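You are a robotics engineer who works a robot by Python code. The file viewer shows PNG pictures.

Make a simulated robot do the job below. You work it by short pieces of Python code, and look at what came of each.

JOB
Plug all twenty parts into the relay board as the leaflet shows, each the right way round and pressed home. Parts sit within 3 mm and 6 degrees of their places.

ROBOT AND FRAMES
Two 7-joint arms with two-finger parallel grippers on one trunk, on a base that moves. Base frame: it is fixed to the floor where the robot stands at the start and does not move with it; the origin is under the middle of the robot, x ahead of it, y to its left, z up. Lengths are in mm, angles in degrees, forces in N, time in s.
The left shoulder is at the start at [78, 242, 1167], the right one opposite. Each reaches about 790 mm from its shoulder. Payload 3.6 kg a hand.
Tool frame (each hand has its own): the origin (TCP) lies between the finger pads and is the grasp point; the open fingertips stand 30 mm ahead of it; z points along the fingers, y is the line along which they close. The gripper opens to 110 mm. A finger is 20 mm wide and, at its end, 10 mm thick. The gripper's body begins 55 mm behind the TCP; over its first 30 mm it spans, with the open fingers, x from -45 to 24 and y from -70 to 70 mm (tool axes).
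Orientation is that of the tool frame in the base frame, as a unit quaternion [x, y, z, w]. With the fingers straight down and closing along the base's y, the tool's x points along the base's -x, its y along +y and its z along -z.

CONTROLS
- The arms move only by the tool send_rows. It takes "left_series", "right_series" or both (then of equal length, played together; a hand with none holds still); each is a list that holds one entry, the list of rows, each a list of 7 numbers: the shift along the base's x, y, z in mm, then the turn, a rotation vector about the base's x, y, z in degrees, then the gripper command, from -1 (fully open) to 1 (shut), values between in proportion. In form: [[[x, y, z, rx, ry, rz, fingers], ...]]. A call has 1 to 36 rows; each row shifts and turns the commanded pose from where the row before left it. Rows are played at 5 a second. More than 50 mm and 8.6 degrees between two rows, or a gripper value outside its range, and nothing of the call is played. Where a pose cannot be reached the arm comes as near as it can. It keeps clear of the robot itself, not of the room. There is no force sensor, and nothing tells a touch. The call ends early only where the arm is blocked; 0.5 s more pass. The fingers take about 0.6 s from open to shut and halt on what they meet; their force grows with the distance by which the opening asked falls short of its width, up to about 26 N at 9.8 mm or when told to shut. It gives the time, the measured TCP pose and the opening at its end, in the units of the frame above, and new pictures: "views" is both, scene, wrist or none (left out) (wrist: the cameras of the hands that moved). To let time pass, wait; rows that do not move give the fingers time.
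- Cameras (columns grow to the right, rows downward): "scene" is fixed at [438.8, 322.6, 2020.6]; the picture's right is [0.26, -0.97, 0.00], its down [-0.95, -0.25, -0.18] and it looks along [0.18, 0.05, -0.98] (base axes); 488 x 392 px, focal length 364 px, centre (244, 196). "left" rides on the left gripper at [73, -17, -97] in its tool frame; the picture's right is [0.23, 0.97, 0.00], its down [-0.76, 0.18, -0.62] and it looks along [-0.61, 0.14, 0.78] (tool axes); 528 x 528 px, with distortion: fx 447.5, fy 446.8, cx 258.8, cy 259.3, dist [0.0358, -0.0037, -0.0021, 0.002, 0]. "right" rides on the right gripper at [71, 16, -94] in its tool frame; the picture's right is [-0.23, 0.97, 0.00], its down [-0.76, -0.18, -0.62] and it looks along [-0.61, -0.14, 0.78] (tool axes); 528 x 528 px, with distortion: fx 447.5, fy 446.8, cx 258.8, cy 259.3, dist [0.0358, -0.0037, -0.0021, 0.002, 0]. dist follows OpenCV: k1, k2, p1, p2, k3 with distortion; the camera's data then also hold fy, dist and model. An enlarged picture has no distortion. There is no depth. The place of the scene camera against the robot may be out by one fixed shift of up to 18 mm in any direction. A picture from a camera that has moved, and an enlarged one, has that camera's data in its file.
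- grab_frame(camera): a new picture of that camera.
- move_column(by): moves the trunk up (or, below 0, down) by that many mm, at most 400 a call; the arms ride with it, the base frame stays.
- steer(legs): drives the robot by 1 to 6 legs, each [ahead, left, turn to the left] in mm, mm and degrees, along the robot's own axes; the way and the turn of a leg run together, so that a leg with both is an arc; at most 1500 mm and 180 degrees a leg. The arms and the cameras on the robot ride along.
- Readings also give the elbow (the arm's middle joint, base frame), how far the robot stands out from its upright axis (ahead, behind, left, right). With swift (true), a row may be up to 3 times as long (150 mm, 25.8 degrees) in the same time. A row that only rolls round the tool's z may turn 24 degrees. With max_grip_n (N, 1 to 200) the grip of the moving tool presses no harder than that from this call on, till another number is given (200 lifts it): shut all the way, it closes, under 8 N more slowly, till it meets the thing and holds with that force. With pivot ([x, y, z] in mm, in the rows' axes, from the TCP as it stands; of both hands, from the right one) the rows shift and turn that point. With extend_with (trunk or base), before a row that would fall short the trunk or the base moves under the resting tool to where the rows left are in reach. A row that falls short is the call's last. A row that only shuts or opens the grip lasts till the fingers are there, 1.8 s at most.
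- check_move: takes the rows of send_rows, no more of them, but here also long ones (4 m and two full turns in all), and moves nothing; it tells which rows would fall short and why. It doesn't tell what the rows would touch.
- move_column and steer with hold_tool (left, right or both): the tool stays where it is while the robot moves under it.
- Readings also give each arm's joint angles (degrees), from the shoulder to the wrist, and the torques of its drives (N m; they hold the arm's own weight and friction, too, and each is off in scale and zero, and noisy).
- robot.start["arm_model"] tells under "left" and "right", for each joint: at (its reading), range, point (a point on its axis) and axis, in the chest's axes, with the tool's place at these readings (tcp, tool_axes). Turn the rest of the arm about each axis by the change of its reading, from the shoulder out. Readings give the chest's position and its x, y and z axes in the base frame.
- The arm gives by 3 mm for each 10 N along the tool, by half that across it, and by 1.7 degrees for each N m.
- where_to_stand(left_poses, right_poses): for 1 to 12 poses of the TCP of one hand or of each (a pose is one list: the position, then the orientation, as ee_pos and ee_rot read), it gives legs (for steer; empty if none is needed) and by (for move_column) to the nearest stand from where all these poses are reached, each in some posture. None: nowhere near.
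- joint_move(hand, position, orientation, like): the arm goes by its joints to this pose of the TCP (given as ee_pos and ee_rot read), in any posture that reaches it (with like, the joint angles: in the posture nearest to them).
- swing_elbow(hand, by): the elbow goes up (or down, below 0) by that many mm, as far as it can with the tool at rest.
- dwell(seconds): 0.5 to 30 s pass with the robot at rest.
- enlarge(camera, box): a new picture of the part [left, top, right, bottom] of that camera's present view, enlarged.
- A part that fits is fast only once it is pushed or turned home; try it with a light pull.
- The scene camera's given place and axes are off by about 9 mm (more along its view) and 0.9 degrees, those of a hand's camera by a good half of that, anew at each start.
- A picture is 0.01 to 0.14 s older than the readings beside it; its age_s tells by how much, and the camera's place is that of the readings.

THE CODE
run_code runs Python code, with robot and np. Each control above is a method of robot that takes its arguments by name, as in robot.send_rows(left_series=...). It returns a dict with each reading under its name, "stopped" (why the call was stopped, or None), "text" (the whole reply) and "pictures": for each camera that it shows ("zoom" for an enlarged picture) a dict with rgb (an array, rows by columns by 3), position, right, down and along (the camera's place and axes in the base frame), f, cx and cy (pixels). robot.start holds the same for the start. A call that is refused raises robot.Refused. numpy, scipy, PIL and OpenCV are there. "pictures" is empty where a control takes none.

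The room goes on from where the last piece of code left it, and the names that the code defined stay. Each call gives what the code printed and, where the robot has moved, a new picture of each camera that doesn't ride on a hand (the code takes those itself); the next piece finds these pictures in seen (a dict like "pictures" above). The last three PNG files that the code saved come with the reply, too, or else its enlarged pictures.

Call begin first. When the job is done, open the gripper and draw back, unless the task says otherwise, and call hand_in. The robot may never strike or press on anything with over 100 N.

Request:
begin()

```text
The code runs in /workdir/runs/start0.
time: 0.0
left_ee_pos: [379.3, 384.5, 1103.8]
left_ee_rot: [-0.001, 1.0, 0.001, 0.0]
left_width: 110.0
left_joint angles: [96.9, 78.2, -61.5, 118.4, 163.5, -148.8, 103.6]
left_joint torques: [7.5, 0.18, 4.98, -1.33, 0.04, 0.06, -0.23]
left_elbow: [167.1, 541.5, 1178.8]
right_ee_pos: [412.3, 12.5, 1133.5]
right_ee_rot: [0.0, 1.0, 0.0, 0.001]
right_width: 109.8
right_joint angles: [128.3, 10.8, -94.4, 95.6, -95.9, 107.6, -131.0]
right_joint torques: [13.54, 1.68, 6.74, -3.29, -0.11, 0.0, -0.01]
right_elbow: [351.9, -271.3, 1315.0]
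trunk travel left (down, up): [-284.0, 480.0]
robot x, y, heading: [-1.5, 0.6, 0.2]
stands out: [471.0, 270.0, 612.0, 325.0]
chest position: [59.9, 0.2, 1170.3]
chest axes: [[0.9866, 0.0, -0.163], [0.0, 1.0, -0.0002], [0.163, 0.0002, 0.9866]]
at 0 s; pictures: scene
```

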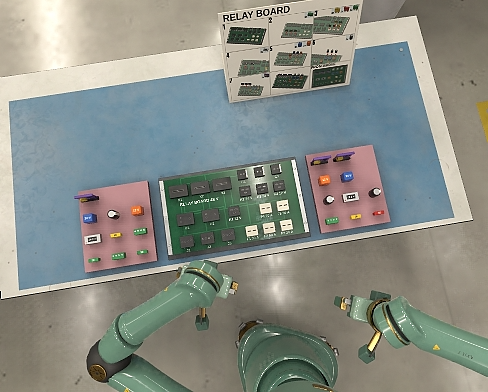

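```python
from PIL import Image
import json
print({k:v for k,v in robot.start.items() if k not in('pictures','text')})
def sv(p,n):
    Image.fromarray(p['rgb']).save(n)
r=robot.enlarge(camera='scene',box=[215,0,375,110]); p=r['pictures']['zoom']; print({k:v for k,v in p.items() if k!='rgb'},p['rgb'].shape); sv(p,'a.png')
r=robot.enlarge(camera='scene',box=[155,150,315,265]); sv(r['pictures']['zoom'],'b.png')
```

```text
{'stopped': None, 'time': 0.0, 'left_ee_pos': [379.3, 384.5, 1103.8], 'left_ee_rot': [-0.001, 1.0, 0.001, 0.0], 'left_width': 110.0, 'left_joint angles': [96.9, 78.2, -61.5, 118.4, 163.5, -148.8, 103.6], 'left_joint torques': [7.5, 0.18, 4.98, -1.33, 0.04, 0.06, -0.23], 'left_elbow': [167.1, 541.5, 1178.8], 'right_ee_pos': [412.3, 12.5, 1133.5], 'right_ee_rot': [0.0, 1.0, 0.0, 0.001], 'right_width': 109.8, 'right_joint angles': [128.3, 10.8, -94.4, 95.6, -95.9, 107.6, -131.0], 'right_joint torques': [13.54, 1.68, 6.74, -3.29, -0.11, 0.0, -0.01], 'right_elbow': [351.9, -271.3, 1315.0], 'trunk travel left (down, up)': [-284.0, 480.0], 'robot x, y, heading': [-1.5, 0.6, 0.2], 'stands out': [471.0, 270.0, 612.0, 325.0], 'chest position': [59.9, 0.2, 1170.3], 'chest axes': [[0.9866, 0.0, -0.163], [0.0, 1.0, -0.0002], [0.163, 0.0002, 0.9866]], 'arm_model': {'left': {'at': [96.87, 78.16, -61.49, 118.44, 163.45, -148.76, 103.59], 'range': [[-66.0, 170.0], [-23.0, 147.0], [-147.0, 147.0], [2.0, 144.0], [-164.0, 164.0], [-164.0, 164.0], [-172.0, 172.0]], 'point': [[19.4, 173.5, 0.2], [19.4, 241.5, 0.2], [38.4, 333.1, 2.6], [106.1, 541.6, 24.8], [178.0, 506.6, 79.1], [296.2, 384.2, 176.2], [305.1, 384.3, 122.0]], 'axis': [[0.0, -1.0, -0.0002], [-0.1201, -0.0002, 0.9928], [-0.2037, -0.9787, -0.0248], [0.5694, -0.0978, -0.8162], [-0.6033, 0.6248, -0.4957], [-0.9121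, 0.2026, 0.3564], [-0.1628, -0.0002, 0.9867]], 'slides': [False, False, False, False, False, False, False], 'tcp': [327.1, 384.3, -11.2], 'tool_axes': [[-0.9867, -0.0009, -0.1628], [-0.0009, 1.0, 0.0], [0.1628, 0.0002, -0.9867]]}, 'right': {'at': [128.33, 10.85, -94.38, 95.61, -95.94, 107.62, -131.02], 'range': [[-66.0, 170.0], [-23.0, 147.0], [-147.0, 147.0], [2.0, 144.0], [-164.0, 164.0], [-164.0, 164.0], [-172.0, 172.0]], 'point': [[19.4, -173.9, 0.2], [19.4, -241.9, 0.1], [91.5, -259.6, 57.2], [265.3, -272.1, 191.9], [299.1, -183.3, 209.5], [322.3, 11.2, 208.9], [331.3, 11.2, 154.6]], 'axis': [[0.0, -1.0, -0.0002], [0.6206, 0.0002, -0.7841], [0.7701, -0.1883, 0.6095], [-0.6075, 0.0749, 0.7908], [0.1184, 0.993, -0.0031], [-0.5629, 0.5689, -0.5995], [0.1631, 0.0009, -0.9866]], 'slides': [False, False, False, False, False, False, False], 'tcp': [353.3, 11.3, 21.4], 'tool_axes': [[-0.9866, 0.0002, -0.1631], [0.0001, 1.0, 0.0009], [0.1631, 0.0009, -0.9866]]}}}
{'position': array([ 438.8,  322.6, 2020.6]), 'right': array([ 0.2566, -0.9665,  0.    ]), 'down': array([-0.9499, -0.2522, -0.1845]), 'along': array([ 0.1783,  0.0473, -0.9828]), 'f': 1111.1, 'cx': 88.5, 'cy': 597.8, 'age_s': 0.031} (392, 488, 3)
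at 0 s; pictures: a.png, b.png
```

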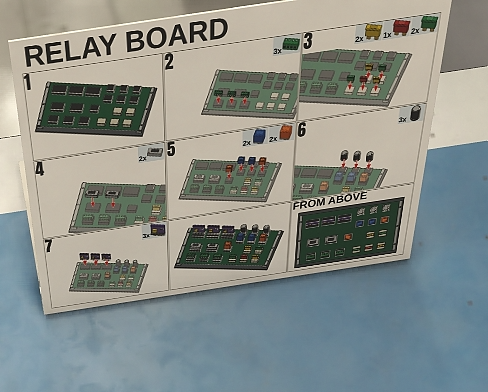

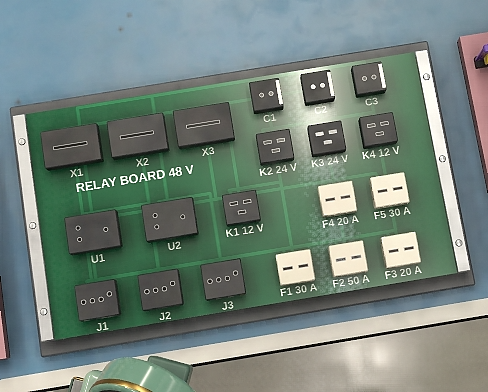

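```python
def zoom(cam,box,n=None):
    r=robot.enlarge(camera=cam,box=[int(round(b)) for b in box]); p=r['pictures']['zoom']
    if n: sv(p,n)
    return p
def tile(ims,n,cols=2):
    ims=[i['rgb'] if isinstance(i,dict) else i for i in ims]
    h=max(i.shape[0] for i in ims); w=max(i.shape[1] for i in ims)
    rows=(len(ims)+cols-1)//cols
    o=np.zeros((h*rows,w*cols,3),np.uint8)
    for k,i in enumerate(ims):
        o[(k//cols)*h:(k//cols)*h+i.shape[0],(k%cols)*w:(k%cols)*w+i.shape[1]]=i
    Image.fromarray(o).save(n)
tile([zoom('scene',[220+dx,5+dy,300+dx,68+dy]) for dy in(0,37) for dx in (0,65)],'a.png')
tile([zoom('scene',b) for b in([70,175,165,230],[70,220,165,280],[300,140,395,195],[300,180,395,240])],'b.png')
```

```text
at 0 s; pictures: a.png, b.png
```

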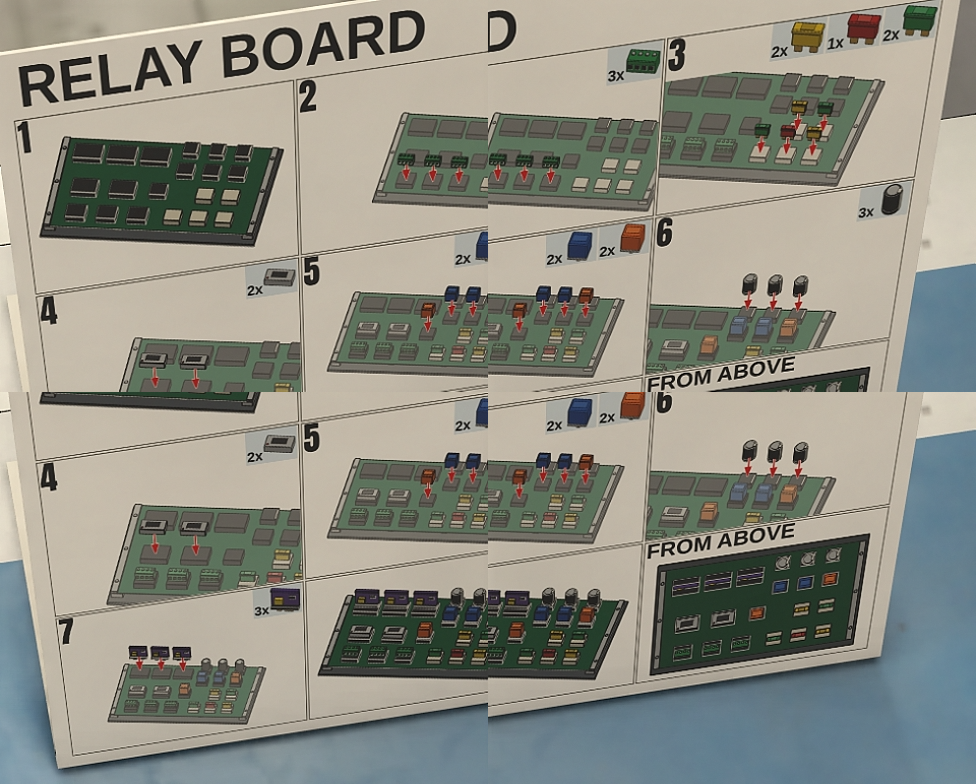

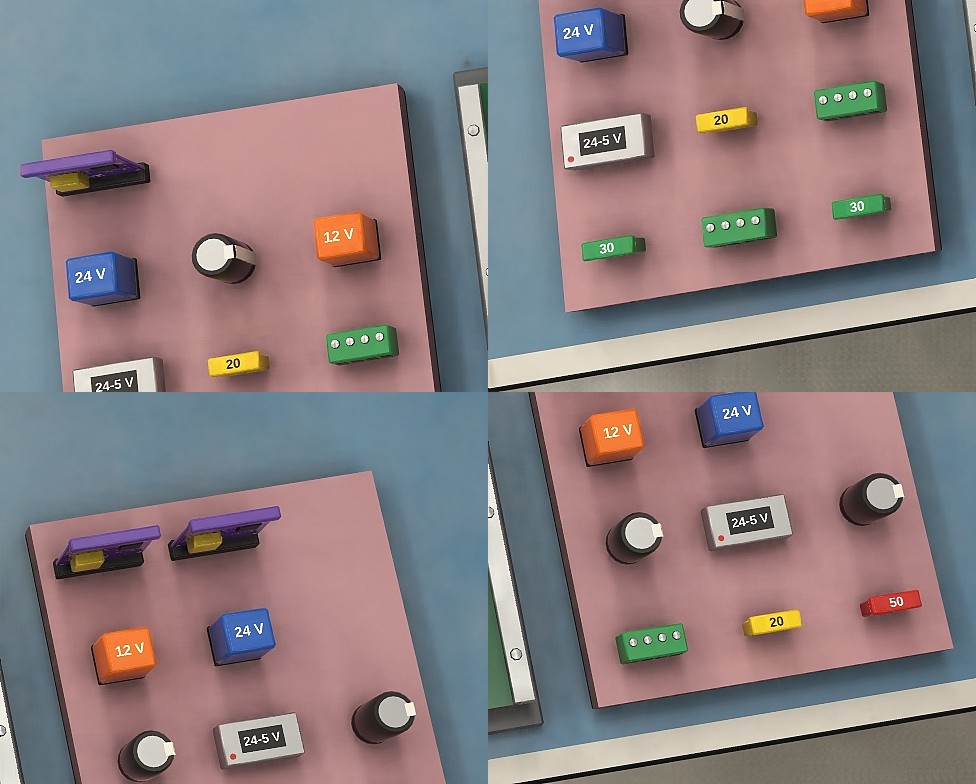

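```python
import cv2
from scipy.spatial.transform import Rotation as Rot
np.set_printoptions(precision=2,suppress=True,linewidth=160)
S0=robot.start['pictures']['scene']
def ray(p,u,v):
    if 'dist' in p and p['dist'] is not None:
        K=np.array([[p['f'],0,p['cx']],[0,p.get('fy',p['f']),p['cy']],[0,0,1.]])
        x,y=cv2.undistortPoints(np.array([[[u,v]]],float),K,np.array(p['dist'],float))[0,0]
    else: x,y=(u-p['cx'])/p['f'],(v-p['cy'])/p['f']
    return np.array(p['along'])+x*np.array(p['right'])+y*np.array(p['down'])
def bp(p,u,v,z):
    d=ray(p,u,v); o=np.array(p['position']); return o+d*(z-o[2])/d[2]
for z in (750,850):
  print(z)
  for n,uv in dict(tl=(0,298),tr=(472,252),far_r=(416,16),b1=(160,182),b2=(295,162),b3=(310,238),b4=(168,261),L1=(78,194),L4=(85,272),R2=(372,145),R3=(390,222),lf1=(229,103),lf2=(350,85)).items(): print(n,bp(S0,*uv,z))
l=robot.grab_frame(camera='left')['pictures']['left']; r=robot.grab_frame(camera='right')['pictures']['right']
print({k:v for k,v in l.items() if k!='rgb'})
tile([l,r],'a.png')
```

```text
750
tl [ 120.03 1089.08  750.  ]
tr [ 681.16 -426.77  750.  ]
far_r [1534.34  -82.69  750.  ]
b1 [641.48 687.03 750.  ]
b2 [837.35 237.77 750.  ]
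b3 [584.67 124.08 750.  ]
b4 [382.86 577.71 750.  ]
L1 [524.98 955.56 750.  ]
L4 [274.75 840.8  750.  ]
R2 [971.8 -18.6 750. ]
R3 [ 710.97 -134.17  750.  ]
lf1 [995.86 528.29 750.  ]
lf2 [1182.57  107.2   750.  ]
850
tl [ 145.12 1028.75  850.  ]
tr [ 662.09 -367.79  850.  ]
far_r [1448.12  -50.79  850.  ]
b1 [625.53 658.34 850.  ]
b2 [805.99 244.44 850.  ]
b3 [573.19 139.71 850.  ]
b4 [387.26 557.63 850.  ]
L1 [518.2  905.75 850.  ]
L4 [287.66 800.01 850.  ]
R2 [929.85   8.25 850.  ]
R3 [689.55 -98.22 850.  ]
lf1 [952.01 512.11 850.  ]
lf2 [1124.03  124.16  850.  ]
{'position': array([ 307.9,  367. , 1201.4]), 'right': array([-0.23,  0.97,  0.  ]), 'down': array([0.76, 0.18, 0.62]), 'along': array([ 0.61,  0.14, -0.78]), 'f': 447.5, 'cx': 258.8, 'cy': 259.3, 'fy': 446.8, 'dist': array([ 0.04, -0.  , -0.  ,  0.  ,  0.  ]), 'model': 'radial', 'age_s': 0.051}
at 0 s; pictures: a.png
```

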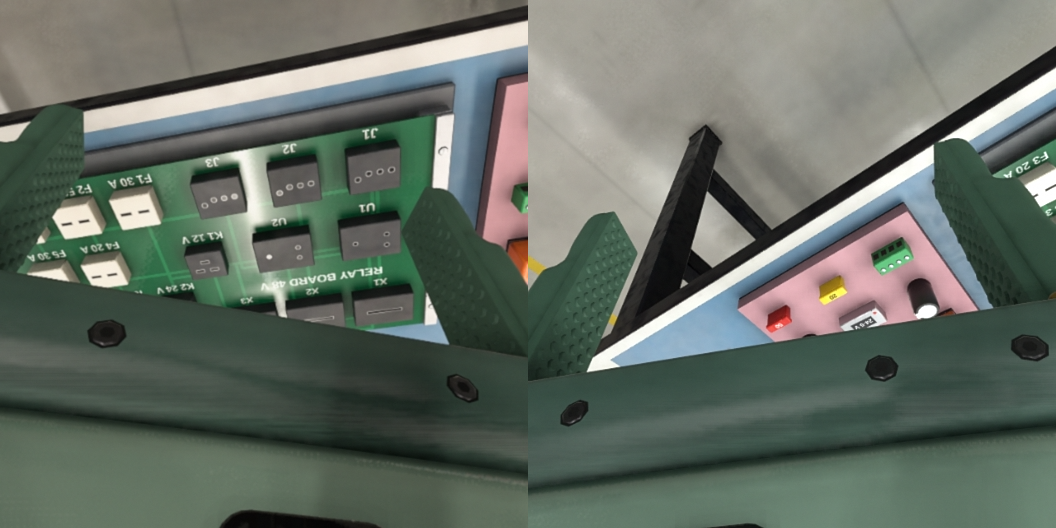

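```python
def tri(obs):
    A=np.zeros((3,3));b=np.zeros(3)
    for p,u,v in obs:
        d=ray(p,u,v); d=d/np.linalg.norm(d); M=np.eye(3)-np.outer(d,d); A+=M; b+=M@np.array(p['position'])
    X=np.linalg.solve(A,b)
    res=[]
    for p,u,v in obs:
        d=ray(p,u,v); d=d/np.linalg.norm(d); res.append(np.linalg.norm(np.cross(X-np.array(p['position']),d)))
    return X,np.array(res)
zb=zoom('scene',[155,150,315,265])
for n,a,b in [('J1',(96,299),(374,175)),('J3',(222,277),(219,198)),('U2',(169,217),(284,252)),('F1',(295,268),(137,211)),('X1',(70,146),(385,308))]:
    print(n,tri([(zb,*a),(l,*b)]))
print(l['right'].tolist(),l['dist'].tolist())
```

```text
J1 (array([464.71, 513.47, 848.  ]), array([6.27, 6.27]))
J3 (array([516.94, 388.15, 855.46]), array([8.77, 8.77]))
U2 (array([566.26, 461.16, 847.93]), array([7.66, 7.66]))
F1 (array([543.28, 318.03, 863.58]), array([7.71, 7.71]))
X1 (array([614.11, 587.03, 849.25]), array([6., 6.]))
[-0.2276, 0.9737, 0.0003] [0.0358, -0.0037, -0.0021, 0.002, 0.0]
at 0 s; pictures: 014_zoom.png
```

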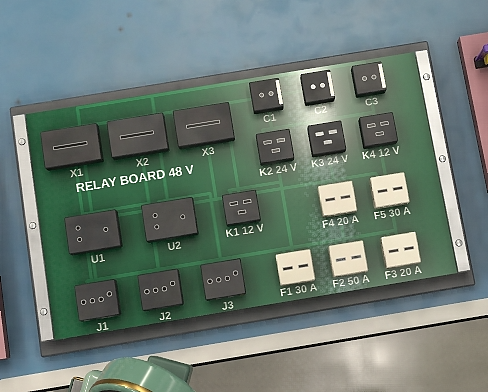

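```python
sock_px=dict(J1=(96,299),J2=(160,289),J3=(222,277),F1=(295,268),F2=(348,258),F3=(401,249),F4=(337,198),F5=(389,189),K1=(241,206),K2=(275,146),K3=(327,137),K4=(379,129),C1=(266,95),C2=(317,87),C3=(368,79),X1=(70,146),X2=(136,134),X3=(202,123),U1=(92,232),U2=(169,217))
SK0={k:bp(zb,*v,850) for k,v in sock_px.items()}
d=SK0['J1']-SK0['F3']; print(np.degrees(np.arctan2(-d[0],d[1])))
d=SK0['X1']-SK0['X3']; print(np.degrees(np.arctan2(-d[0],d[1])))
TH=23.0
def Rz(a): return Rot.from_euler('z',a,degrees=True).as_matrix()
for k,v in SK0.items(): print(k,v,Rz(-TH)@v)
for n,uv in dict(tl=(0,298),tr=(472,252),L1=(78,194),L2=(148,182),L3=(158,260),L4=(85,272),R1=(306,156),R2=(372,145),R3=(390,222),R4=(321,232)).items(): print(n,Rz(-TH)@bp(S0,*uv,830))
def quat(yaw): return (Rot.from_euler('z',yaw,degrees=True)*Rot.from_quat([0,1,0,0])).as_quat().tolist()
def P(x,y,z,yaw=0): return (Rz(TH)@np.array([x,y,z])).tolist()+quat(TH+yaw)
r=robot.where_to_stand(left_poses=[P(610,600,890),P(800,600,890),P(610,-50,890),P(800,-50,890)]); print(r['text'])
r=robot.where_to_stand(left_poses=[P(610,600,890),P(800,600,890),P(610,0,890),P(800,0,890)],right_poses=[P(610,-320,890),P(800,-320,890),P(610,300,890),P(800,300,890)]); print(r['text'])
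```

```text
24.169471577613958
25.005723407503776
J1 [461.76 518.75 850.  ] [627.75 297.09 850.  ]
J2 [489.   456.82 850.  ] [628.62 229.44 850.  ]
J3 [517.81 397.27 850.  ] [631.87 163.36 850.  ]
F1 [546.65 325.48 850.  ] [630.37  86.01 850.  ]
F2 [571.19 274.12 850.  ] [632.89  29.14 850.  ]
F3 [594.79 222.34 850.  ] [634.38 -27.74 850.  ]
F4 [630.24 301.08 850.  ] [697.78  30.89 850.  ]
F5 [653.88 249.84 850.  ] [699.53 -25.51 850.  ]
K1 [595.69 397.67 850.  ] [703.72 133.3  850.  ]
K2 [667.91 379.38 850.  ] [763.05  88.25 850.  ]
K3 [691.82 327.82 850.  ] [764.91  31.44 850.  ]
K4 [714.74 275.83 850.  ] [765.7  -25.37 850.  ]
C1 [719.92 403.25 850.  ] [820.25  89.9  850.  ]
C2 [742.76 352.04 850.  ] [821.27  33.84 850.  ]
C3 [765.66 300.69 850.  ] [822.29 -22.38 850.  ]
X1 [611.38 592.31 850.  ] [794.21 306.34 850.  ]
X2 [642.24 527.43 850.  ] [797.27 234.55 850.  ]
X3 [672.17 461.98 850.  ] [799.24 162.62 850.  ]
U1 [528.35 542.94 850.  ] [698.49 293.34 850.  ]
U2 [564.68 468.48 850.  ] [702.85 210.6  850.  ]
tl [535.64 903.34 830.  ]
tr [ 464.65 -609.6   830.  ]
L1 [836.05 639.91 830.  ]
L2 [843.9  405.42 830.  ]
L3 [582.83 397.56 830.  ]
L4 [578.19 632.53 830.  ]
R1 [ 858.2  -134.09  830.  ]
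R2 [ 864.78 -363.95  830.  ]
R3 [ 597.49 -368.13  830.  ]
R4 [ 597.25 -138.09  830.  ]
legs: [[300.0, 225.0, 0.0]]
by: 0.0
legs: [[225.0, 300.0, 0.0], [0.0, 0.0, 15.0]]
by: 0.0
at 0 s; pictures: scene
```

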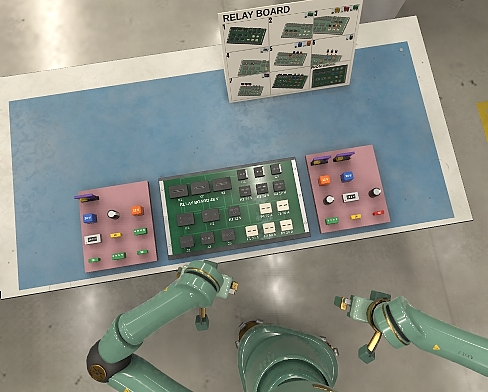

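```python
r=robot.steer(legs=[[0,0,22.5],[60,135,0]]); print(r['text'])
zoom('scene',[150,220,390,392],'a.png')
```

```text
time: 2.9
left_ee_pos: [201.3, 654.2, 1104.1]
left_ee_rot: [-0.2, 0.98, -0.001, -0.001]
left_width: 110.0
left_joint angles: [96.9, 78.2, -61.5, 118.4, 163.5, -148.8, 103.6]
left_joint torques: [7.33, 0.16, 5.09, -1.53, 0.07, 0.09, -0.25]
left_elbow: [-54.7, 711.3, 1178.3]
right_ee_pos: [377.0, 323.3, 1133.9]
right_ee_rot: [-0.2, 0.98, 0.0, -0.001]
right_width: 109.8
right_joint angles: [128.3, 10.8, -94.4, 95.6, -95.9, 107.7, -131.1]
right_joint torques: [13.77, 1.74, 6.77, -3.58, -0.07, 0.1, -0.05]
right_elbow: [435.3, 37.6, 1315.9]
trunk travel left (down, up): [-284.0, 480.0]
robot x, y, heading: [-0.2, 146.6, 23.1]
stands out: [472.0, 321.0, 613.0, 324.0]
chest position: [58.0, 174.3, 1170.5]
chest axes: [[0.9075, 0.3868, -0.1635], [-0.3923, 0.9198, -0.0011], [0.15, 0.0651, 0.9865]]
at 3 s; pictures: scene, a.png
```

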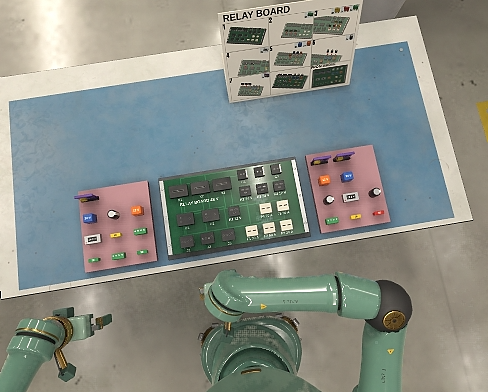

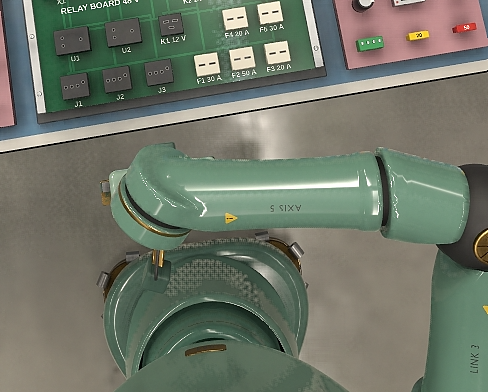

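```python
import time
ST={}
def upd(r):
    for k,v in r.items():
        if k not in('pictures','text'): ST[k]=v
    return r
upd(r)
GR={'left':-1.0,'right':-1.0}
def pose(h): return np.array(ST[h+'_ee_pos'],float), Rot.from_quat(ST[h+'_ee_rot'])
RD=Rot.from_quat([0,1,0,0])
def Rt(yaw=0,pitch=0,roll=0):  # in table frame: yaw about z, then pitch about table y, roll about table x
    return Rot.from_euler('z',TH,degrees=True)*Rot.from_euler('x',roll,degrees=True)*Rot.from_euler('y',pitch,degrees=True)*Rot.from_euler('z',yaw,degrees=True)*RD
def T2B(p): return Rz(TH)@np.array(p,float)
def B2T(p): return Rz(-TH)@np.array(p,float)
def mkrows(dp,dR,g,step=40,astep=8,nmin=1):
    rv=dR.as_rotvec(degrees=True)
    n=max(nmin,int(np.ceil(np.linalg.norm(dp)/step)),int(np.ceil(np.linalg.norm(rv)/astep)))
    return [list(map(float,dp/n))+list(map(float,rv/n))+[float(g)] for _ in range(n)]
def send(h,rows,**kw):
    r=None
    for i in range(0,len(rows),36):
        r=upd(robot.send_rows(**{h+'_series':[rows[i:i+36]]},**kw))
        if r['stopped']: print('STOPPED',r['stopped']); break
    return r
def go(h,pT=None,R=None,g=None,step=40,astep=8,**kw):
    p0,R0=pose(h)
    if g is not None: GR[h]=g
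    p1=p0 if pT is None else T2B(pT); R1=R0 if R is None else R
    r=send(h,mkrows(p1-p0,R1*R0.inv(),GR[h],step,astep),**kw)
    return r
def show(h):
    p,R=pose(h); e=(Rot.from_euler('z',-TH,degrees=True)*R*RD.inv()).as_euler('zyx',degrees=True)
    print(h,'T',B2T(p),'ypr',e,'w',ST[h+'_width'],'q',ST[h+'_joint angles'],'elb',B2T(ST[h+'_elbow']),'t',ST['time'])
def grab(c): return robot.grab_frame(camera=c)['pictures'][c]
show('left');show('right')
r=go('right',[400,-150,1130],Rt(0)); show('right')
r=go('left',[400,520,1130],Rt(-100)); show('left'); print(r['text'])
sv(grab('left'),'a.png')
```

```text
left T [ 440.91  523.54 1104.1 ] ypr [ 0.07  0.14 -0.09] w 110.0 q [96.9, 78.2, -61.5, 118.4, 163.5, -148.8, 103.6] elb [ 227.58  676.13 1178.3 ] t 2.9
right T [ 473.35  150.29 1133.9 ] ypr [0.07 0.11 0.02] w 109.8 q [128.3, 10.8, -94.4, 95.6, -95.9, 107.7, -131.1] elb [ 415.39 -135.47 1315.9 ] t 2.9
right T [ 400.02 -151.98 1128.2 ] ypr [0.07 0.04 0.36] w 109.8 q [142.4, 69.8, -104.5, 130.6, -105.4, 124.5, -162.1] elb [ 242.34 -389.34 1251.1 ] t 4.9
left T [ 401.94  517.71 1129.4 ] ypr [-100.18    0.     -0.  ] w 110.0 q [164.6, 81.6, -128.3, 124.2, 163.7, -136.7, -5.8] elb [ 180.41  684.53 1226.8 ] t 8.0
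time: 8.0
left_ee_pos: [167.7, 633.6, 1129.4]
left_ee_rot: [0.624, 0.782, 0.0, 0.0]
left_width: 110.0
left_joint angles: [164.6, 81.6, -128.3, 124.2, 163.7, -136.7, -5.8]
left_joint torques: [5.42, -7.08, 4.86, -2.65, 0.0, -0.04, -0.15]
left_elbow: [-101.4, 700.6, 1226.8]
right_ee_pos: [428.1, 16.8, 1128.2]
right_ee_rot: [-0.201, 0.98, 0.0, -0.001]
right_width: 109.8
right_joint angles: [142.7, 69.6, -105.5, 130.6, -105.3, 123.9, -161.8]
right_joint torques: [7.79, -5.03, 5.83, -3.05, -0.1, 0.03, -0.01]
right_elbow: [375.2, -264.9, 1256.4]
left joints allow a turn about the tool's z of: [160.0, -170.0]
trunk travel left (down, up): [-284.0, 480.0]
robot x, y, heading: [-0.2, 146.1, 23.1]
stands out: [411.0, 321.0, 616.0, 592.0]
chest position: [56.1, 173.4, 1173.1]
chest axes: [[0.9079, 0.387, -0.161], [-0.3921, 0.9199, 0.0001], [0.1481, 0.0631, 0.987]]
at 8 s; pictures: scene, a.png
```

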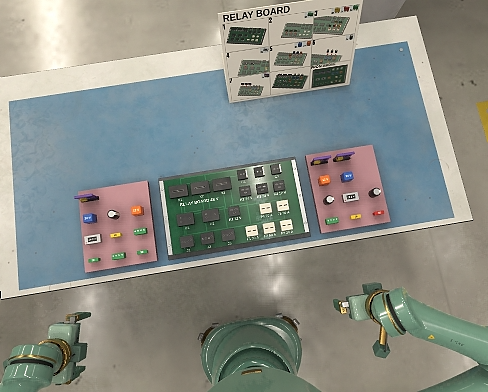

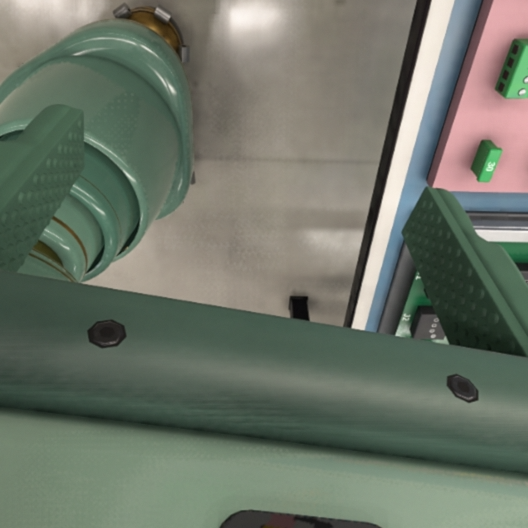

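```python
r=go('left',[330,600,1050],Rt(-100,0,-40)); show('left')
a=grab('left'); sv(a,'a.png')
def proj(p,X):
    X=np.atleast_2d(np.array(X,float))-np.array(p['position'])
    c=np.stack([X@np.array(p['right']),X@np.array(p['down']),X@np.array(p['along'])],1)
    K=np.array([[p['f'],0,p['cx']],[0,p.get('fy',p['f']),p['cy']],[0,0,1.]])
    d=np.array(p['dist'],float) if p.get('dist') is not None else np.zeros(5)
    return cv2.projectPoints(c,np.zeros(3),np.zeros(3),K,d)[0][:,0]
im=a['rgb'].copy()
for x in range(0,400,50):
    for z in range(500,1200,100):
        u=proj(a,T2B([57+x,135,z]))[0]; 
        if abs(u).max()<2000:
            cv2.circle(im,tuple(int(i) for i in u),2,(255,0,0) if z!=800 else (0,0,255),-1)
            if z==800: cv2.putText(im,str(x),tuple(int(i) for i in u),0,0.35,(255,255,0))
Image.fromarray(im).save('a.png')
```

```text
left T [ 399.73  520.71 1127.1 ] ypr [-100.09    0.12   -0.98] w 110.0 q [164.5, 82.6, -128.2, 124.1, 164.0, -136.9, -6.1] elb [ 179.02  683.81 1222.1 ] t 8.7
at 9 s; pictures: scene, a.png
```

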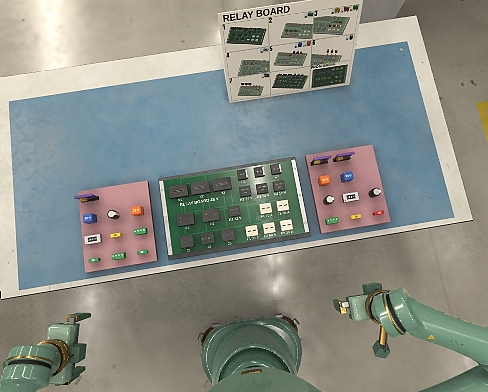

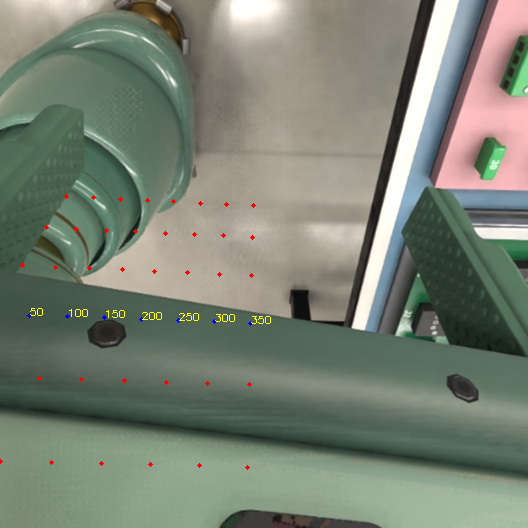

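```python
print(r['text'][:600])
AM=robot.start['arm_model']
from scipy.optimize import least_squares
def fk(h,q,full=False):
    m=AM[h]; R=np.eye(3); t=np.zeros(3); pts=[]; axs=[]
    for i in range(7):
        a=np.array(m['axis'][i]); a=a/np.linalg.norm(a); p=np.array(m['point'][i])
        pts.append(R@p+t); axs.append(R@a)
        Ri=cv2.Rodrigues(a*np.radians(q[i]-m['at'][i]))[0]
        t=t+R@(p-Ri@p); R=R@Ri
    out=(R@np.array(m['tcp'])+t, R@np.array(m['tool_axes']).T)
    return out+(np.array(pts),np.array(axs)) if full else out
def chest(): return np.array(ST['chest position']),np.array(ST['chest axes']).T
for h in ('left','right'):
    p,R=fk(h,ST[h+'_joint angles']); c,C=chest(); print(C@p+c,ST[h+'_ee_pos'],Rot.from_matrix(C@R).as_quat(),ST[h+'_ee_rot'])
def ik(h,pB,RB,q0,c=None,C=None,iters=60,center=0.0):
    if c is None: c,C=chest()
    pt=C.T@(pB-c); Rt_=C.T@RB.as_matrix(); rg=np.array(AM[h]['range']); q=np.array(q0,float)
    mid=rg.mean(1); half=(rg[:,1]-rg[:,0])/2
    for it in range(iters):
        p,R,pts,axs=fk(h,q,True)
        e=np.r_[pt-p,200*cv2.Rodrigues(Rt_@R.T)[0][:,0]]
        J=np.vstack([np.cross(axs,p-pts).T,200*axs.T])
        Jp=J.T@np.linalg.inv(J@J.T+25*np.eye(6))
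        dq=np.degrees(Jp@e)
        if center and it<iters-8:
            g=-((q-mid)/half)**7*center*100/half*20
            dq=dq+(np.eye(7)-np.linalg.pinv(J)@J)@np.clip(g,-8,8)
        m=abs(dq).max()
        if m>15: dq*=15/m
        q=np.clip(q+dq,rg[:,0],rg[:,1])
        if m<0.01 and not center: break
    p,R,pts,axs=fk(h,q,True)
    err=np.linalg.norm(np.r_[pt-p,200*cv2.Rodrigues(Rt_@R.T)[0][:,0]])
    return q,err,min((q-rg[:,0]).min(),(rg[:,1]-q).min()),C@pts[3]+c
rng=np.random.default_rng(0)
c,C=chest(); c2=c+T2B([200,0,0])
for h,pt in (('left',[700,400,920]),('right',[700,-130,920])):
  for yaw in (0,90,-90):
    sols=[]
    rg=np.array(AM[h]['range'])
    for k in range(25):
        q,e,m,el=ik(h,T2B(pt),Rt(yaw),rng.uniform(rg[:,0],rg[:,1]),c2,C,center=1)
        if e<1 and not any(abs(q-s[0]).max()<25 for s in sols): sols.append((q,m,B2T(el)))
    print(h,yaw)
    for s in sorted(sols,key=lambda s:-s[1])[:5]: print('  ',s[0].round(0),round(s[1]),s[2].round(0))
```

```text
time: 8.7
left_ee_pos: [164.5, 635.5, 1127.1]
left_ee_rot: [0.623, 0.782, -0.005, 0.007]
left_width: 110.0
left_joint angles: [164.5, 82.6, -128.2, 124.1, 164.0, -136.9, -6.1]
left_joint torques: [5.51, -7.52, 4.75, -2.57, 0.03, 0.04, -0.18]
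left_elbow: [-102.4, 699.4, 1222.1]
left hand out of reach, approached as far as the arm can: row 1 (row 1: joint 1, 5 at its end (1 is at the shoulder); short by 19.0 mm and 6.0 degrees)
right_ee_pos: [427.9, 16.7, 1128.2]
right_ee_rot: [-0.201, 0.98, 0.0, -0.001]
right_width: 109.8
right_joint angles: [142.7, 69.6, -105.5, 130.6, -105.3, 123.9, -161.8]
r
[ 163.52  635.37 1128.23] [164.5, 635.5, 1127.1] [ 0.62  0.78 -0.    0.01] [0.623, 0.782, -0.005, 0.007]
[ 427.14   16.66 1129.31] [427.9, 16.7, 1128.2] [-0.2   0.98  0.   -0.  ] [-0.201, 0.98, 0.0, -0.001]
left 0
   [  74.   57.  -71.  116.  115. -115.   95.] 28 [ 518.  625. 1096.]
   [ 110.   56. -115.  116. -117.   87. -146.] 26 [ 534.  622. 1195.]
   [-51. 134.  39. 116. 116. -66.  76.] 13 [ 548.  591. 1265.]
left 90
   [  95.   58.  -96.  116. -127.   99.  -61.] 28 [ 527.  628. 1153.]
   [-45. 140.  30. 116. 119. -57. 162.] 7 [ 554.  570. 1294.]
left -90
   [ 104.   57. -107.  116.  114.  -92.   -4.] 28 [ 532.  625. 1178.]
   [  74.   57.  -71.  116.  115. -115.    5.] 28 [ 518.  625. 1096.]
   [  87.   58.  -87.  116. -132.  105.  115.] 28 [ 524.  629. 1132.]
   [ 114.   54. -120.  116. -114.   83.  126.] 27 [ 537.  618. 1208.]
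   [-51. 134.  39. 116. 116. -66. -14.] 13 [ 548.  591. 1265.]
right 0
   [  68.   56.  -64.  116.  116. -120.   96.] 28 [ 513. -349. 1082.]
   [ 107.   57. -111.  116. -119.   89. -148.] 24 [ 530. -352. 1186.]
   [-50. 133.  38. 116. 116. -66.  76.] 14 [ 546. -319. 1266.]
   [ -49.  135.   36.  116.  -98.   64. -140.] 12 [ 548. -314. 1274.]
   [  70.   57.  -66.  116. -144.  118. -165.] 7 [ 514. -350. 1086.]
right 90
   [  73.   57.  -70.  116.  115. -116.    4.] 28 [ 515. -352. 1096.]
   [  93.   59.  -93.  116. -128.  100.  117.] 28 [ 523. -356. 1147.]
   [ -50.  133.   38.  116. -100.   66.  130.] 14 [ 546. -318. 1267.]
right -90
   [  82.   59.  -81.  116. -135.  108.  -68.] 28 [ 519. -356. 1121.]
   [-50. 134.  37. 116. -99.  65. -50.] 13 [ 546. -317. 1269.]
   [-44. 140.  29. 116. 119. -56. 160.] 7 [ 553. -294. 1297.]
   [  54.   50.  -45.  116.  121. -138. -166.] 6 [ 506. -330. 1032.]
at 9 s; pictures: none, as the robot has not moved
```

```python
def jm(h,pT,R,like):
    r=upd(robot.joint_move(hand=h,position=T2B(pT).tolist(),orientation=R.as_quat().tolist(),like=list(map(float,like))))
    if r['stopped']: print('STOPPED',r['stopped'])
    return r
def send(h,rows,**kw):
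    r=None
    for i in range(0,len(rows),36):
        r=upd(robot.send_rows(**{h+'_series':[rows[i:i+36]]},**kw))
        bad=[l for l in r['text'].split('\n') if ('reach' in l or 'short' in l or 'block' in l)]
        if bad: print('!!',bad)
        if r['stopped']: print('STOPPED',r['stopped'])
        if r['stopped'] or bad: break
    return r
jm('left',[470,560,1080],Rt(-100,0,-30),[74,70,-71,116,115,-115,5]); show('left')
a=grab('left')
im=a['rgb'].copy()
for x in range(0,400,50):
    for z in range(500,1200,100):
        u=proj(a,T2B([57+x,135,z]))[0]; 
        if abs(u).max()<2000:
            cv2.circle(im,tuple(int(i) for i in u),2,(255,0,0) if z!=800 else (0,0,255),-1)
            if z==800: cv2.putText(im,str(x),tuple(int(i) for i in u),0,0.35,(255,255,0))
Image.fromarray(im).save('a.png')
```

```text
left T [ 470.14  559.37 1082.1 ] ypr [-99.92  -0.16 -30.15] w 110.0 q [96.4, 85.6, -72.2, 98.2, 161.5, -118.5, -41.7] elb [ 190.87  687.69 1169.8 ] t 12.1
at 12 s; pictures: scene, a.png
```

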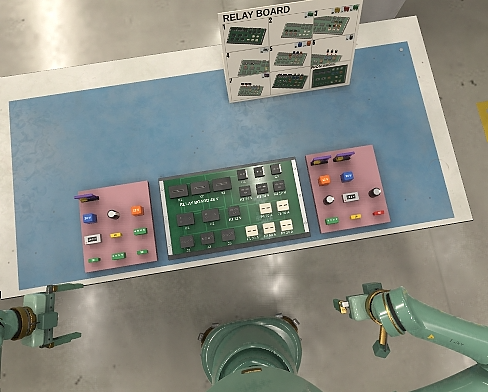

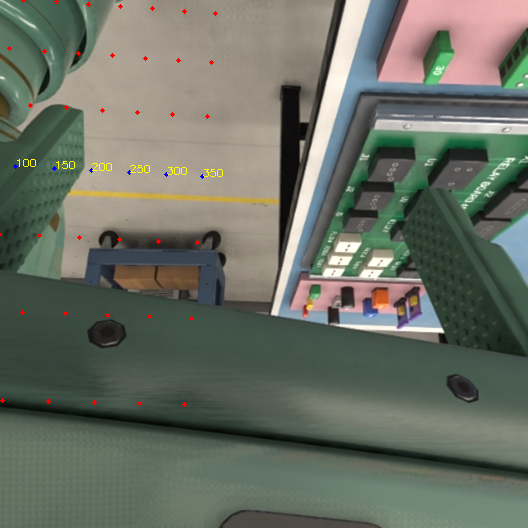

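```python
jm('left',[500,430,1080],Rt(0),[74,57,-71,116,115,-115,95]); show('left')
jm('right',[500,-160,1080],Rt(0),[68,56,-64,116,116,-120,96]); show('right')
r=upd(robot.steer(legs=[[200,0,0]])); print(r['text']); show('left'); show('right')
tile([grab('left'),grab('right')],'a.png')
```

```text
left T [ 499.54  429.78 1080.  ] ypr [-0.16  0.   -0.  ] w 110.0 q [107.6, 61.0, -79.4, 113.4, 149.0, -131.7, 102.0] elb [ 314.66  636.88 1195.1 ] t 15.1
right T [ 499.56 -160.34 1079.4 ] ypr [-0.15 -0.27  0.18] w 109.8 q [107.9, 62.0, -79.5, 113.7, 148.9, -131.5, 101.6] elb [ 310.65 -365.32 1193.7 ] t 21.0
time: 24.1
left_ee_pos: [479.6, 668.2, 1080.0]
left_ee_rot: [-0.196, 0.981, -0.001, 0.0]
left_width: 110.0
left_joint angles: [107.5, 61.0, -79.1, 113.4, 149.2, -132.0, 102.4]
left_joint torques: [9.68, -0.79, 5.41, -1.13, -0.03, 0.12, -0.23]
left_elbow: [224.5, 786.6, 1192.6]
right_ee_pos: [707.9, 122.6, 1079.0]
right_ee_rot: [-0.196, 0.981, 0.002, 0.002]
right_width: 109.8
right_joint angles: [108.0, 62.0, -79.6, 113.6, 149.0, -131.6, 101.6]
right_joint torques: [11.18, -0.86, 7.1, -1.18, -0.19, 0.03, -0.02]
right_elbow: [612.0, -138.0, 1193.0]
trunk travel left (down, up): [-279.0, 485.0]
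robot x, y, heading: [189.7, 228.9, 22.7]
stands out: [494.0, 307.0, 570.0, 573.0]
chest position: [243.3, 251.3, 1166.5]
chest axes: [[0.9092, 0.3811, -0.1674], [-0.3866, 0.9223, 0.0], [0.1544, 0.0648, 0.9859]]
left T [ 702.56  427.69 1080.  ] ypr [-0.4   0.02 -0.11] w 110.0 q [107.5, 61.0, -79.1, 113.4, 149.2, -132.0, 102.4] elb [ 514.    636.35 1192.6 ] t 24.1
right T [ 699.53 -163.74 1079.  ] ypr [-0.4  -0.27  0.18] w 109.8 q [108.0, 62.0, -79.6, 113.6, 149.0, -131.6, 101.6] elb [ 509.43 -366.16 1193.  ] t 24.1
at 24 s; pictures: scene, a.png
```

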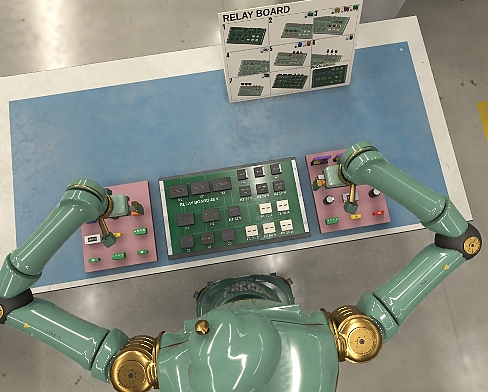

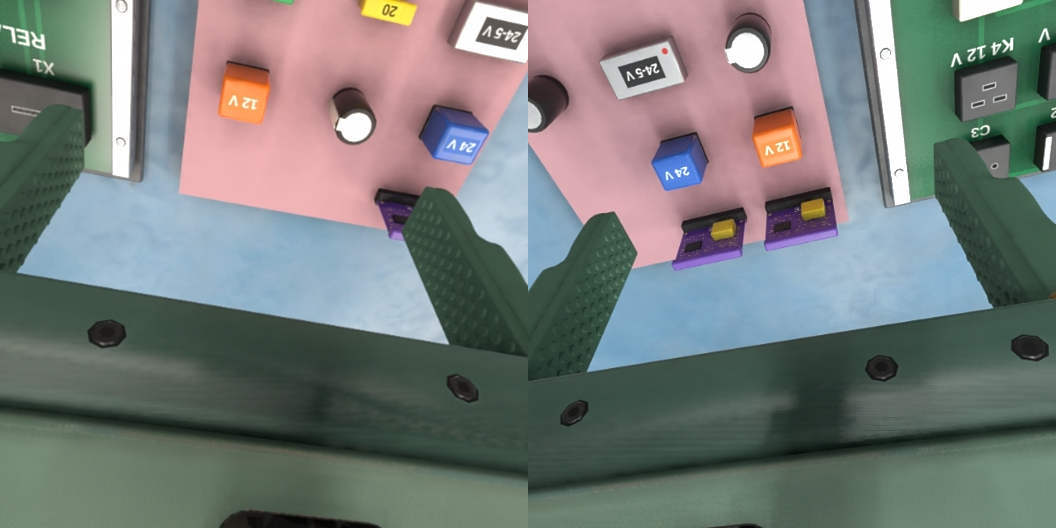

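```python
DS={'left':[],'right':[]}
def shot(h):
    r=robot.grab_frame(camera=h); p=r['pictures'][h]
    if h+'_ee_pos' in r: upd(r)
    p['tp'],p['tR']=pose(h); p['hand']=h; p['q']=list(ST[h+'_joint angles'])
    return p
def sweep(h,L):
    out=[]
    for x,y,z,yaw,*pr in L:
        go(h,[x,y,z],Rt(yaw,*pr)); robot.dwell(seconds=0.5) if False else None
        upd(robot.dwell(seconds=0.5))
        p=shot(h); DS[h].append(p); out.append(p); show(h)
    return out
o=sweep('left',[(570,520,1020,0),(680,520,1020,0),(680,280,1000,0),(590,280,1000,0),(590,130,1000,0),(700,130,1000,0)])
tile(o,'a.png',3)
print(o[-1].keys())
```

```text
left T [ 570.35  518.79 1020.5 ] ypr [ 0.07 -0.29 -0.29] w 110.0 q [98.5, 96.1, -77.6, 137.7, 139.4, -120.1, 83.4] elb [ 337.62  689.93 1168.9 ] t 26.1
left T [ 680.93  519.54 1017.8 ] ypr [-0.04  0.4   0.32] w 110.0 q [95.9, 77.0, -76.8, 115.7, 136.4, -123.5, 82.1] elb [ 442.67  675.1  1161.7 ] t 27.7
left T [ 680.15  281.74 1002.8 ] ypr [ 0.07  0.   -0.  ] w 110.0 q [102.2, 41.0, -86.7, 120.1, 131.8, -114.3, 117.3] elb [ 598.45  556.83 1174.9 ] t 30.2
left T [ 589.79  280.01 1001.  ] ypr [ 0.07  0.   -0.  ] w 110.0 q [104.6, 43.3, -88.4, 138.9, 131.8, -110.3, 131.7] elb [ 588.71  569.98 1184.1 ] t 31.8
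left T [ 588.84  130.6  1001.2 ] ypr [ 0.07  0.02 -0.11] w 110.0 q [105.9, 12.0, -90.1, 120.2, 129.9, -106.7, 142.3] elb [ 653.25  412.88 1194.  ] t 33.5
left T [700.84 132.38 993.5 ] ypr [ 0.07  0.   -0.  ] w 110.0 q [101.1, 12.9, -87.6, 99.0, 128.9, -113.1, 123.6] elb [ 650.57  417.05 1171.9 ] t 35.1
dict_keys(['position', 'right', 'down', 'along', 'f', 'cx', 'cy', 'fy', 'dist', 'model', 'age_s', 'rgb', 'tp', 'tR', 'hand', 'q'])
at 35 s; pictures: scene, a.png
```

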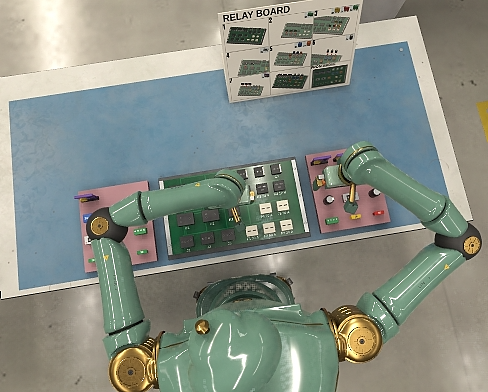

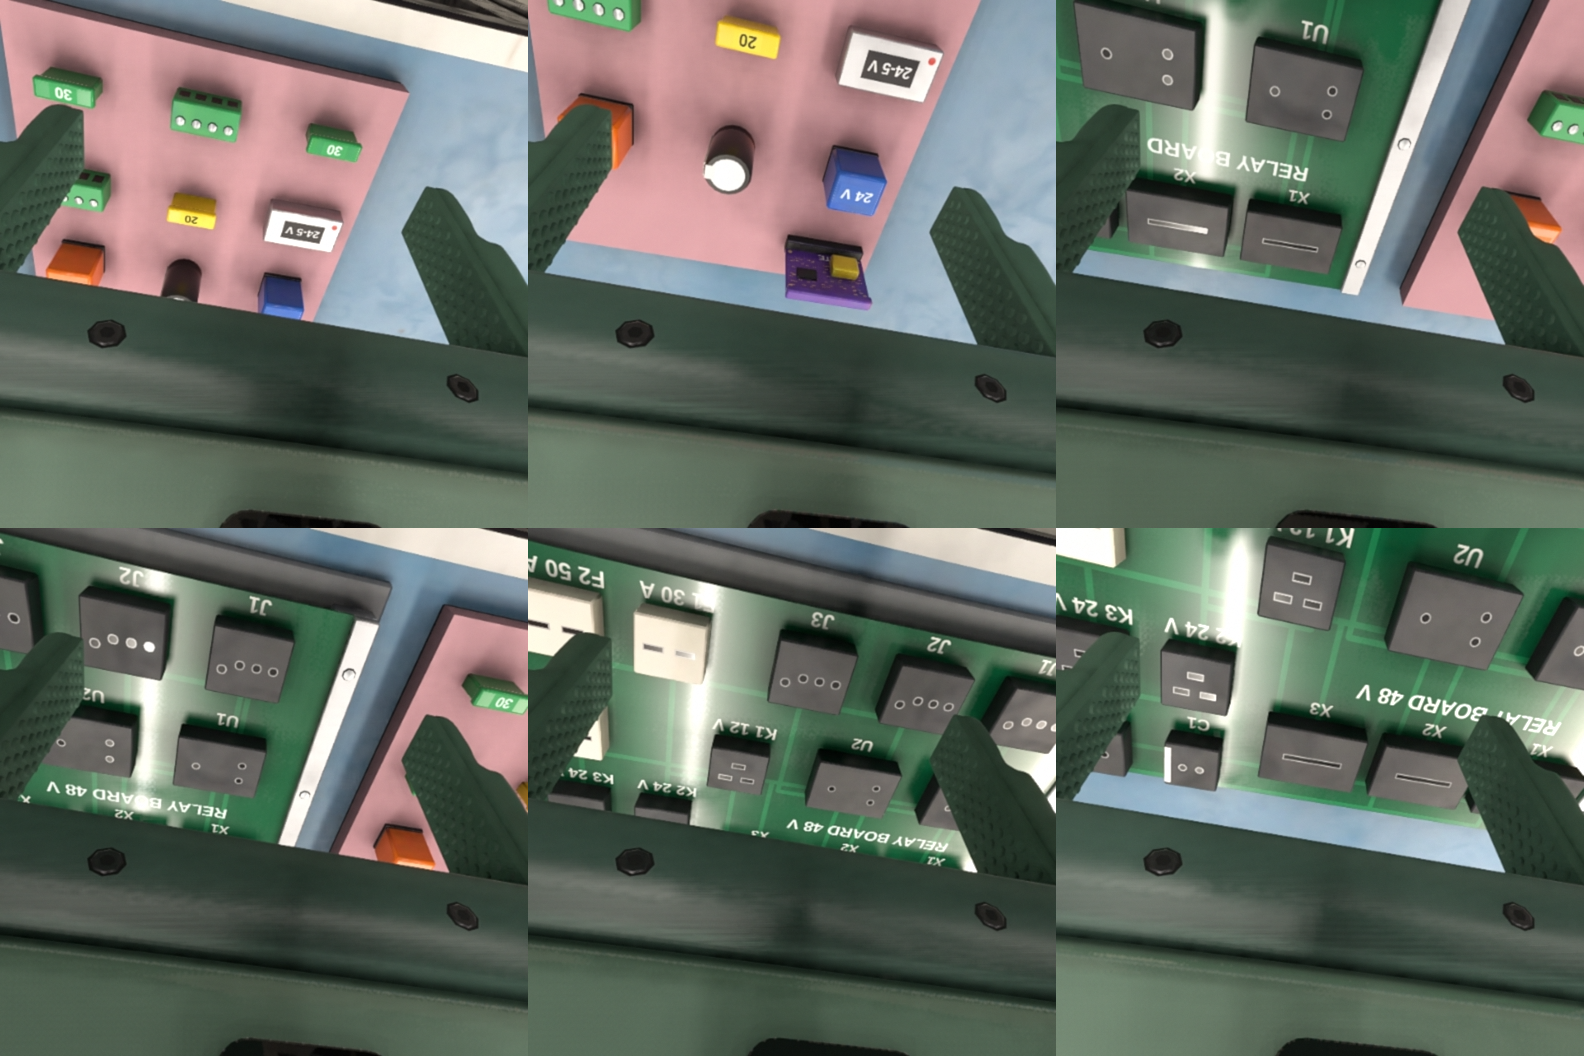

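```python
for i in range(4):
    r=go('left',[700,130,1000],Rt(0)); show('left'); print(ST['chest position'],ST['chest axes'][0],ST['robot x, y, heading'])
for i in range(2):
    r=send('left',[[0,0,0,0,0,0,-1]]); show('left')
for i in range(2):
    upd(robot.dwell(seconds=0.5)); show('left')
t=time.time(); p=zoom('left',[80,0,344,264],'a.png'); print(time.time()-t,{k:v for k,v in p.items() if k!='rgb'},p['rgb'].shape)
```

```text
left T [ 701.1   126.84 1001.1 ] ypr [-0.51 -0.02  0.11] w 110.0 q [102.1, 12.1, -87.4, 98.2, 130.1, -113.5, 123.4] elb [ 654.14  415.98 1176.1 ] t 35.8
[244.6, 251.0, 1165.6] [0.9092, 0.3811, -0.1678] [189.6, 228.8, 22.7]
left T [ 699.63  130.29 1000.9 ] ypr [ 0.07 -0.02  0.11] w 110.0 q [102.1, 12.5, -87.6, 98.9, 130.1, -113.2, 124.0] elb [ 651.18  415.93 1177.6 ] t 36.2
[244.5, 251.1, 1165.6] [0.9092, 0.3811, -0.1678] [189.6, 228.8, 22.7]
left T [ 699.34  130.63 1000.5 ] ypr [ 0.07 -0.02  0.11] w 110.0 q [102.1, 12.5, -87.6, 98.7, 130.0, -113.2, 123.8] elb [ 651.18  415.93 1177.6 ] t 36.6
[244.6, 251.0, 1165.6] [0.9092, 0.3811, -0.1678] [189.6, 228.8, 22.7]
left T [ 699.35  130.41 1000.4 ] ypr [ 0.07 -0.02  0.11] w 110.0 q [102.1, 12.5, -87.6, 98.7, 130.0, -113.2, 123.8] elb [ 651.18  415.93 1177.6 ] t 37.7
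[244.6, 251.0, 1165.6] [0.9092, 0.3811, -0.1678] [189.6, 228.8, 22.7]
left T [ 699.44  130.37 1000.5 ] ypr [ 0.07 -0.02  0.11] w 110.0 q [102.1, 12.5, -87.6, 98.7, 130.0, -113.2, 123.8] elb [ 651.18  415.93 1177.6 ] t 38.0
left T [ 699.35  130.41 1000.5 ] ypr [ 0.07 -0.02  0.11] w 110.0 q [102.1, 12.5, -87.6, 98.7, 130.0, -113.2, 123.8] elb [ 651.18  415.93 1177.6 ] t 38.3
left T [ 699.31  130.32 1000.5 ] ypr [ 0.07 -0.02  0.11] w 110.0 q [102.1, 12.5, -87.6, 98.7, 130.0, -113.2, 123.8] elb [ 651.18  415.93 1177.6 ] t 38.8
left T [ 699.31  130.32 1000.5 ] ypr [ 0.07 -0.02  0.11] w 110.0 q [102.1, 12.5, -87.6, 98.7, 130.0, -113.2, 123.8] elb [ 651.18  415.93 1177.6 ] t 39.3
0.7598791122436523 {'position': array([ 533.1,  349.4, 1097.5]), 'right': array([-0.59,  0.81,  0.  ]), 'down': array([0.63, 0.46, 0.62]), 'along': array([ 0.5 ,  0.37, -0.78]), 'f': 897.4, 'cx': 357.4, 'cy': 515.6, 'age_s': 0.024} (528, 528, 3)
at 39 s; pictures: scene, a.png
```

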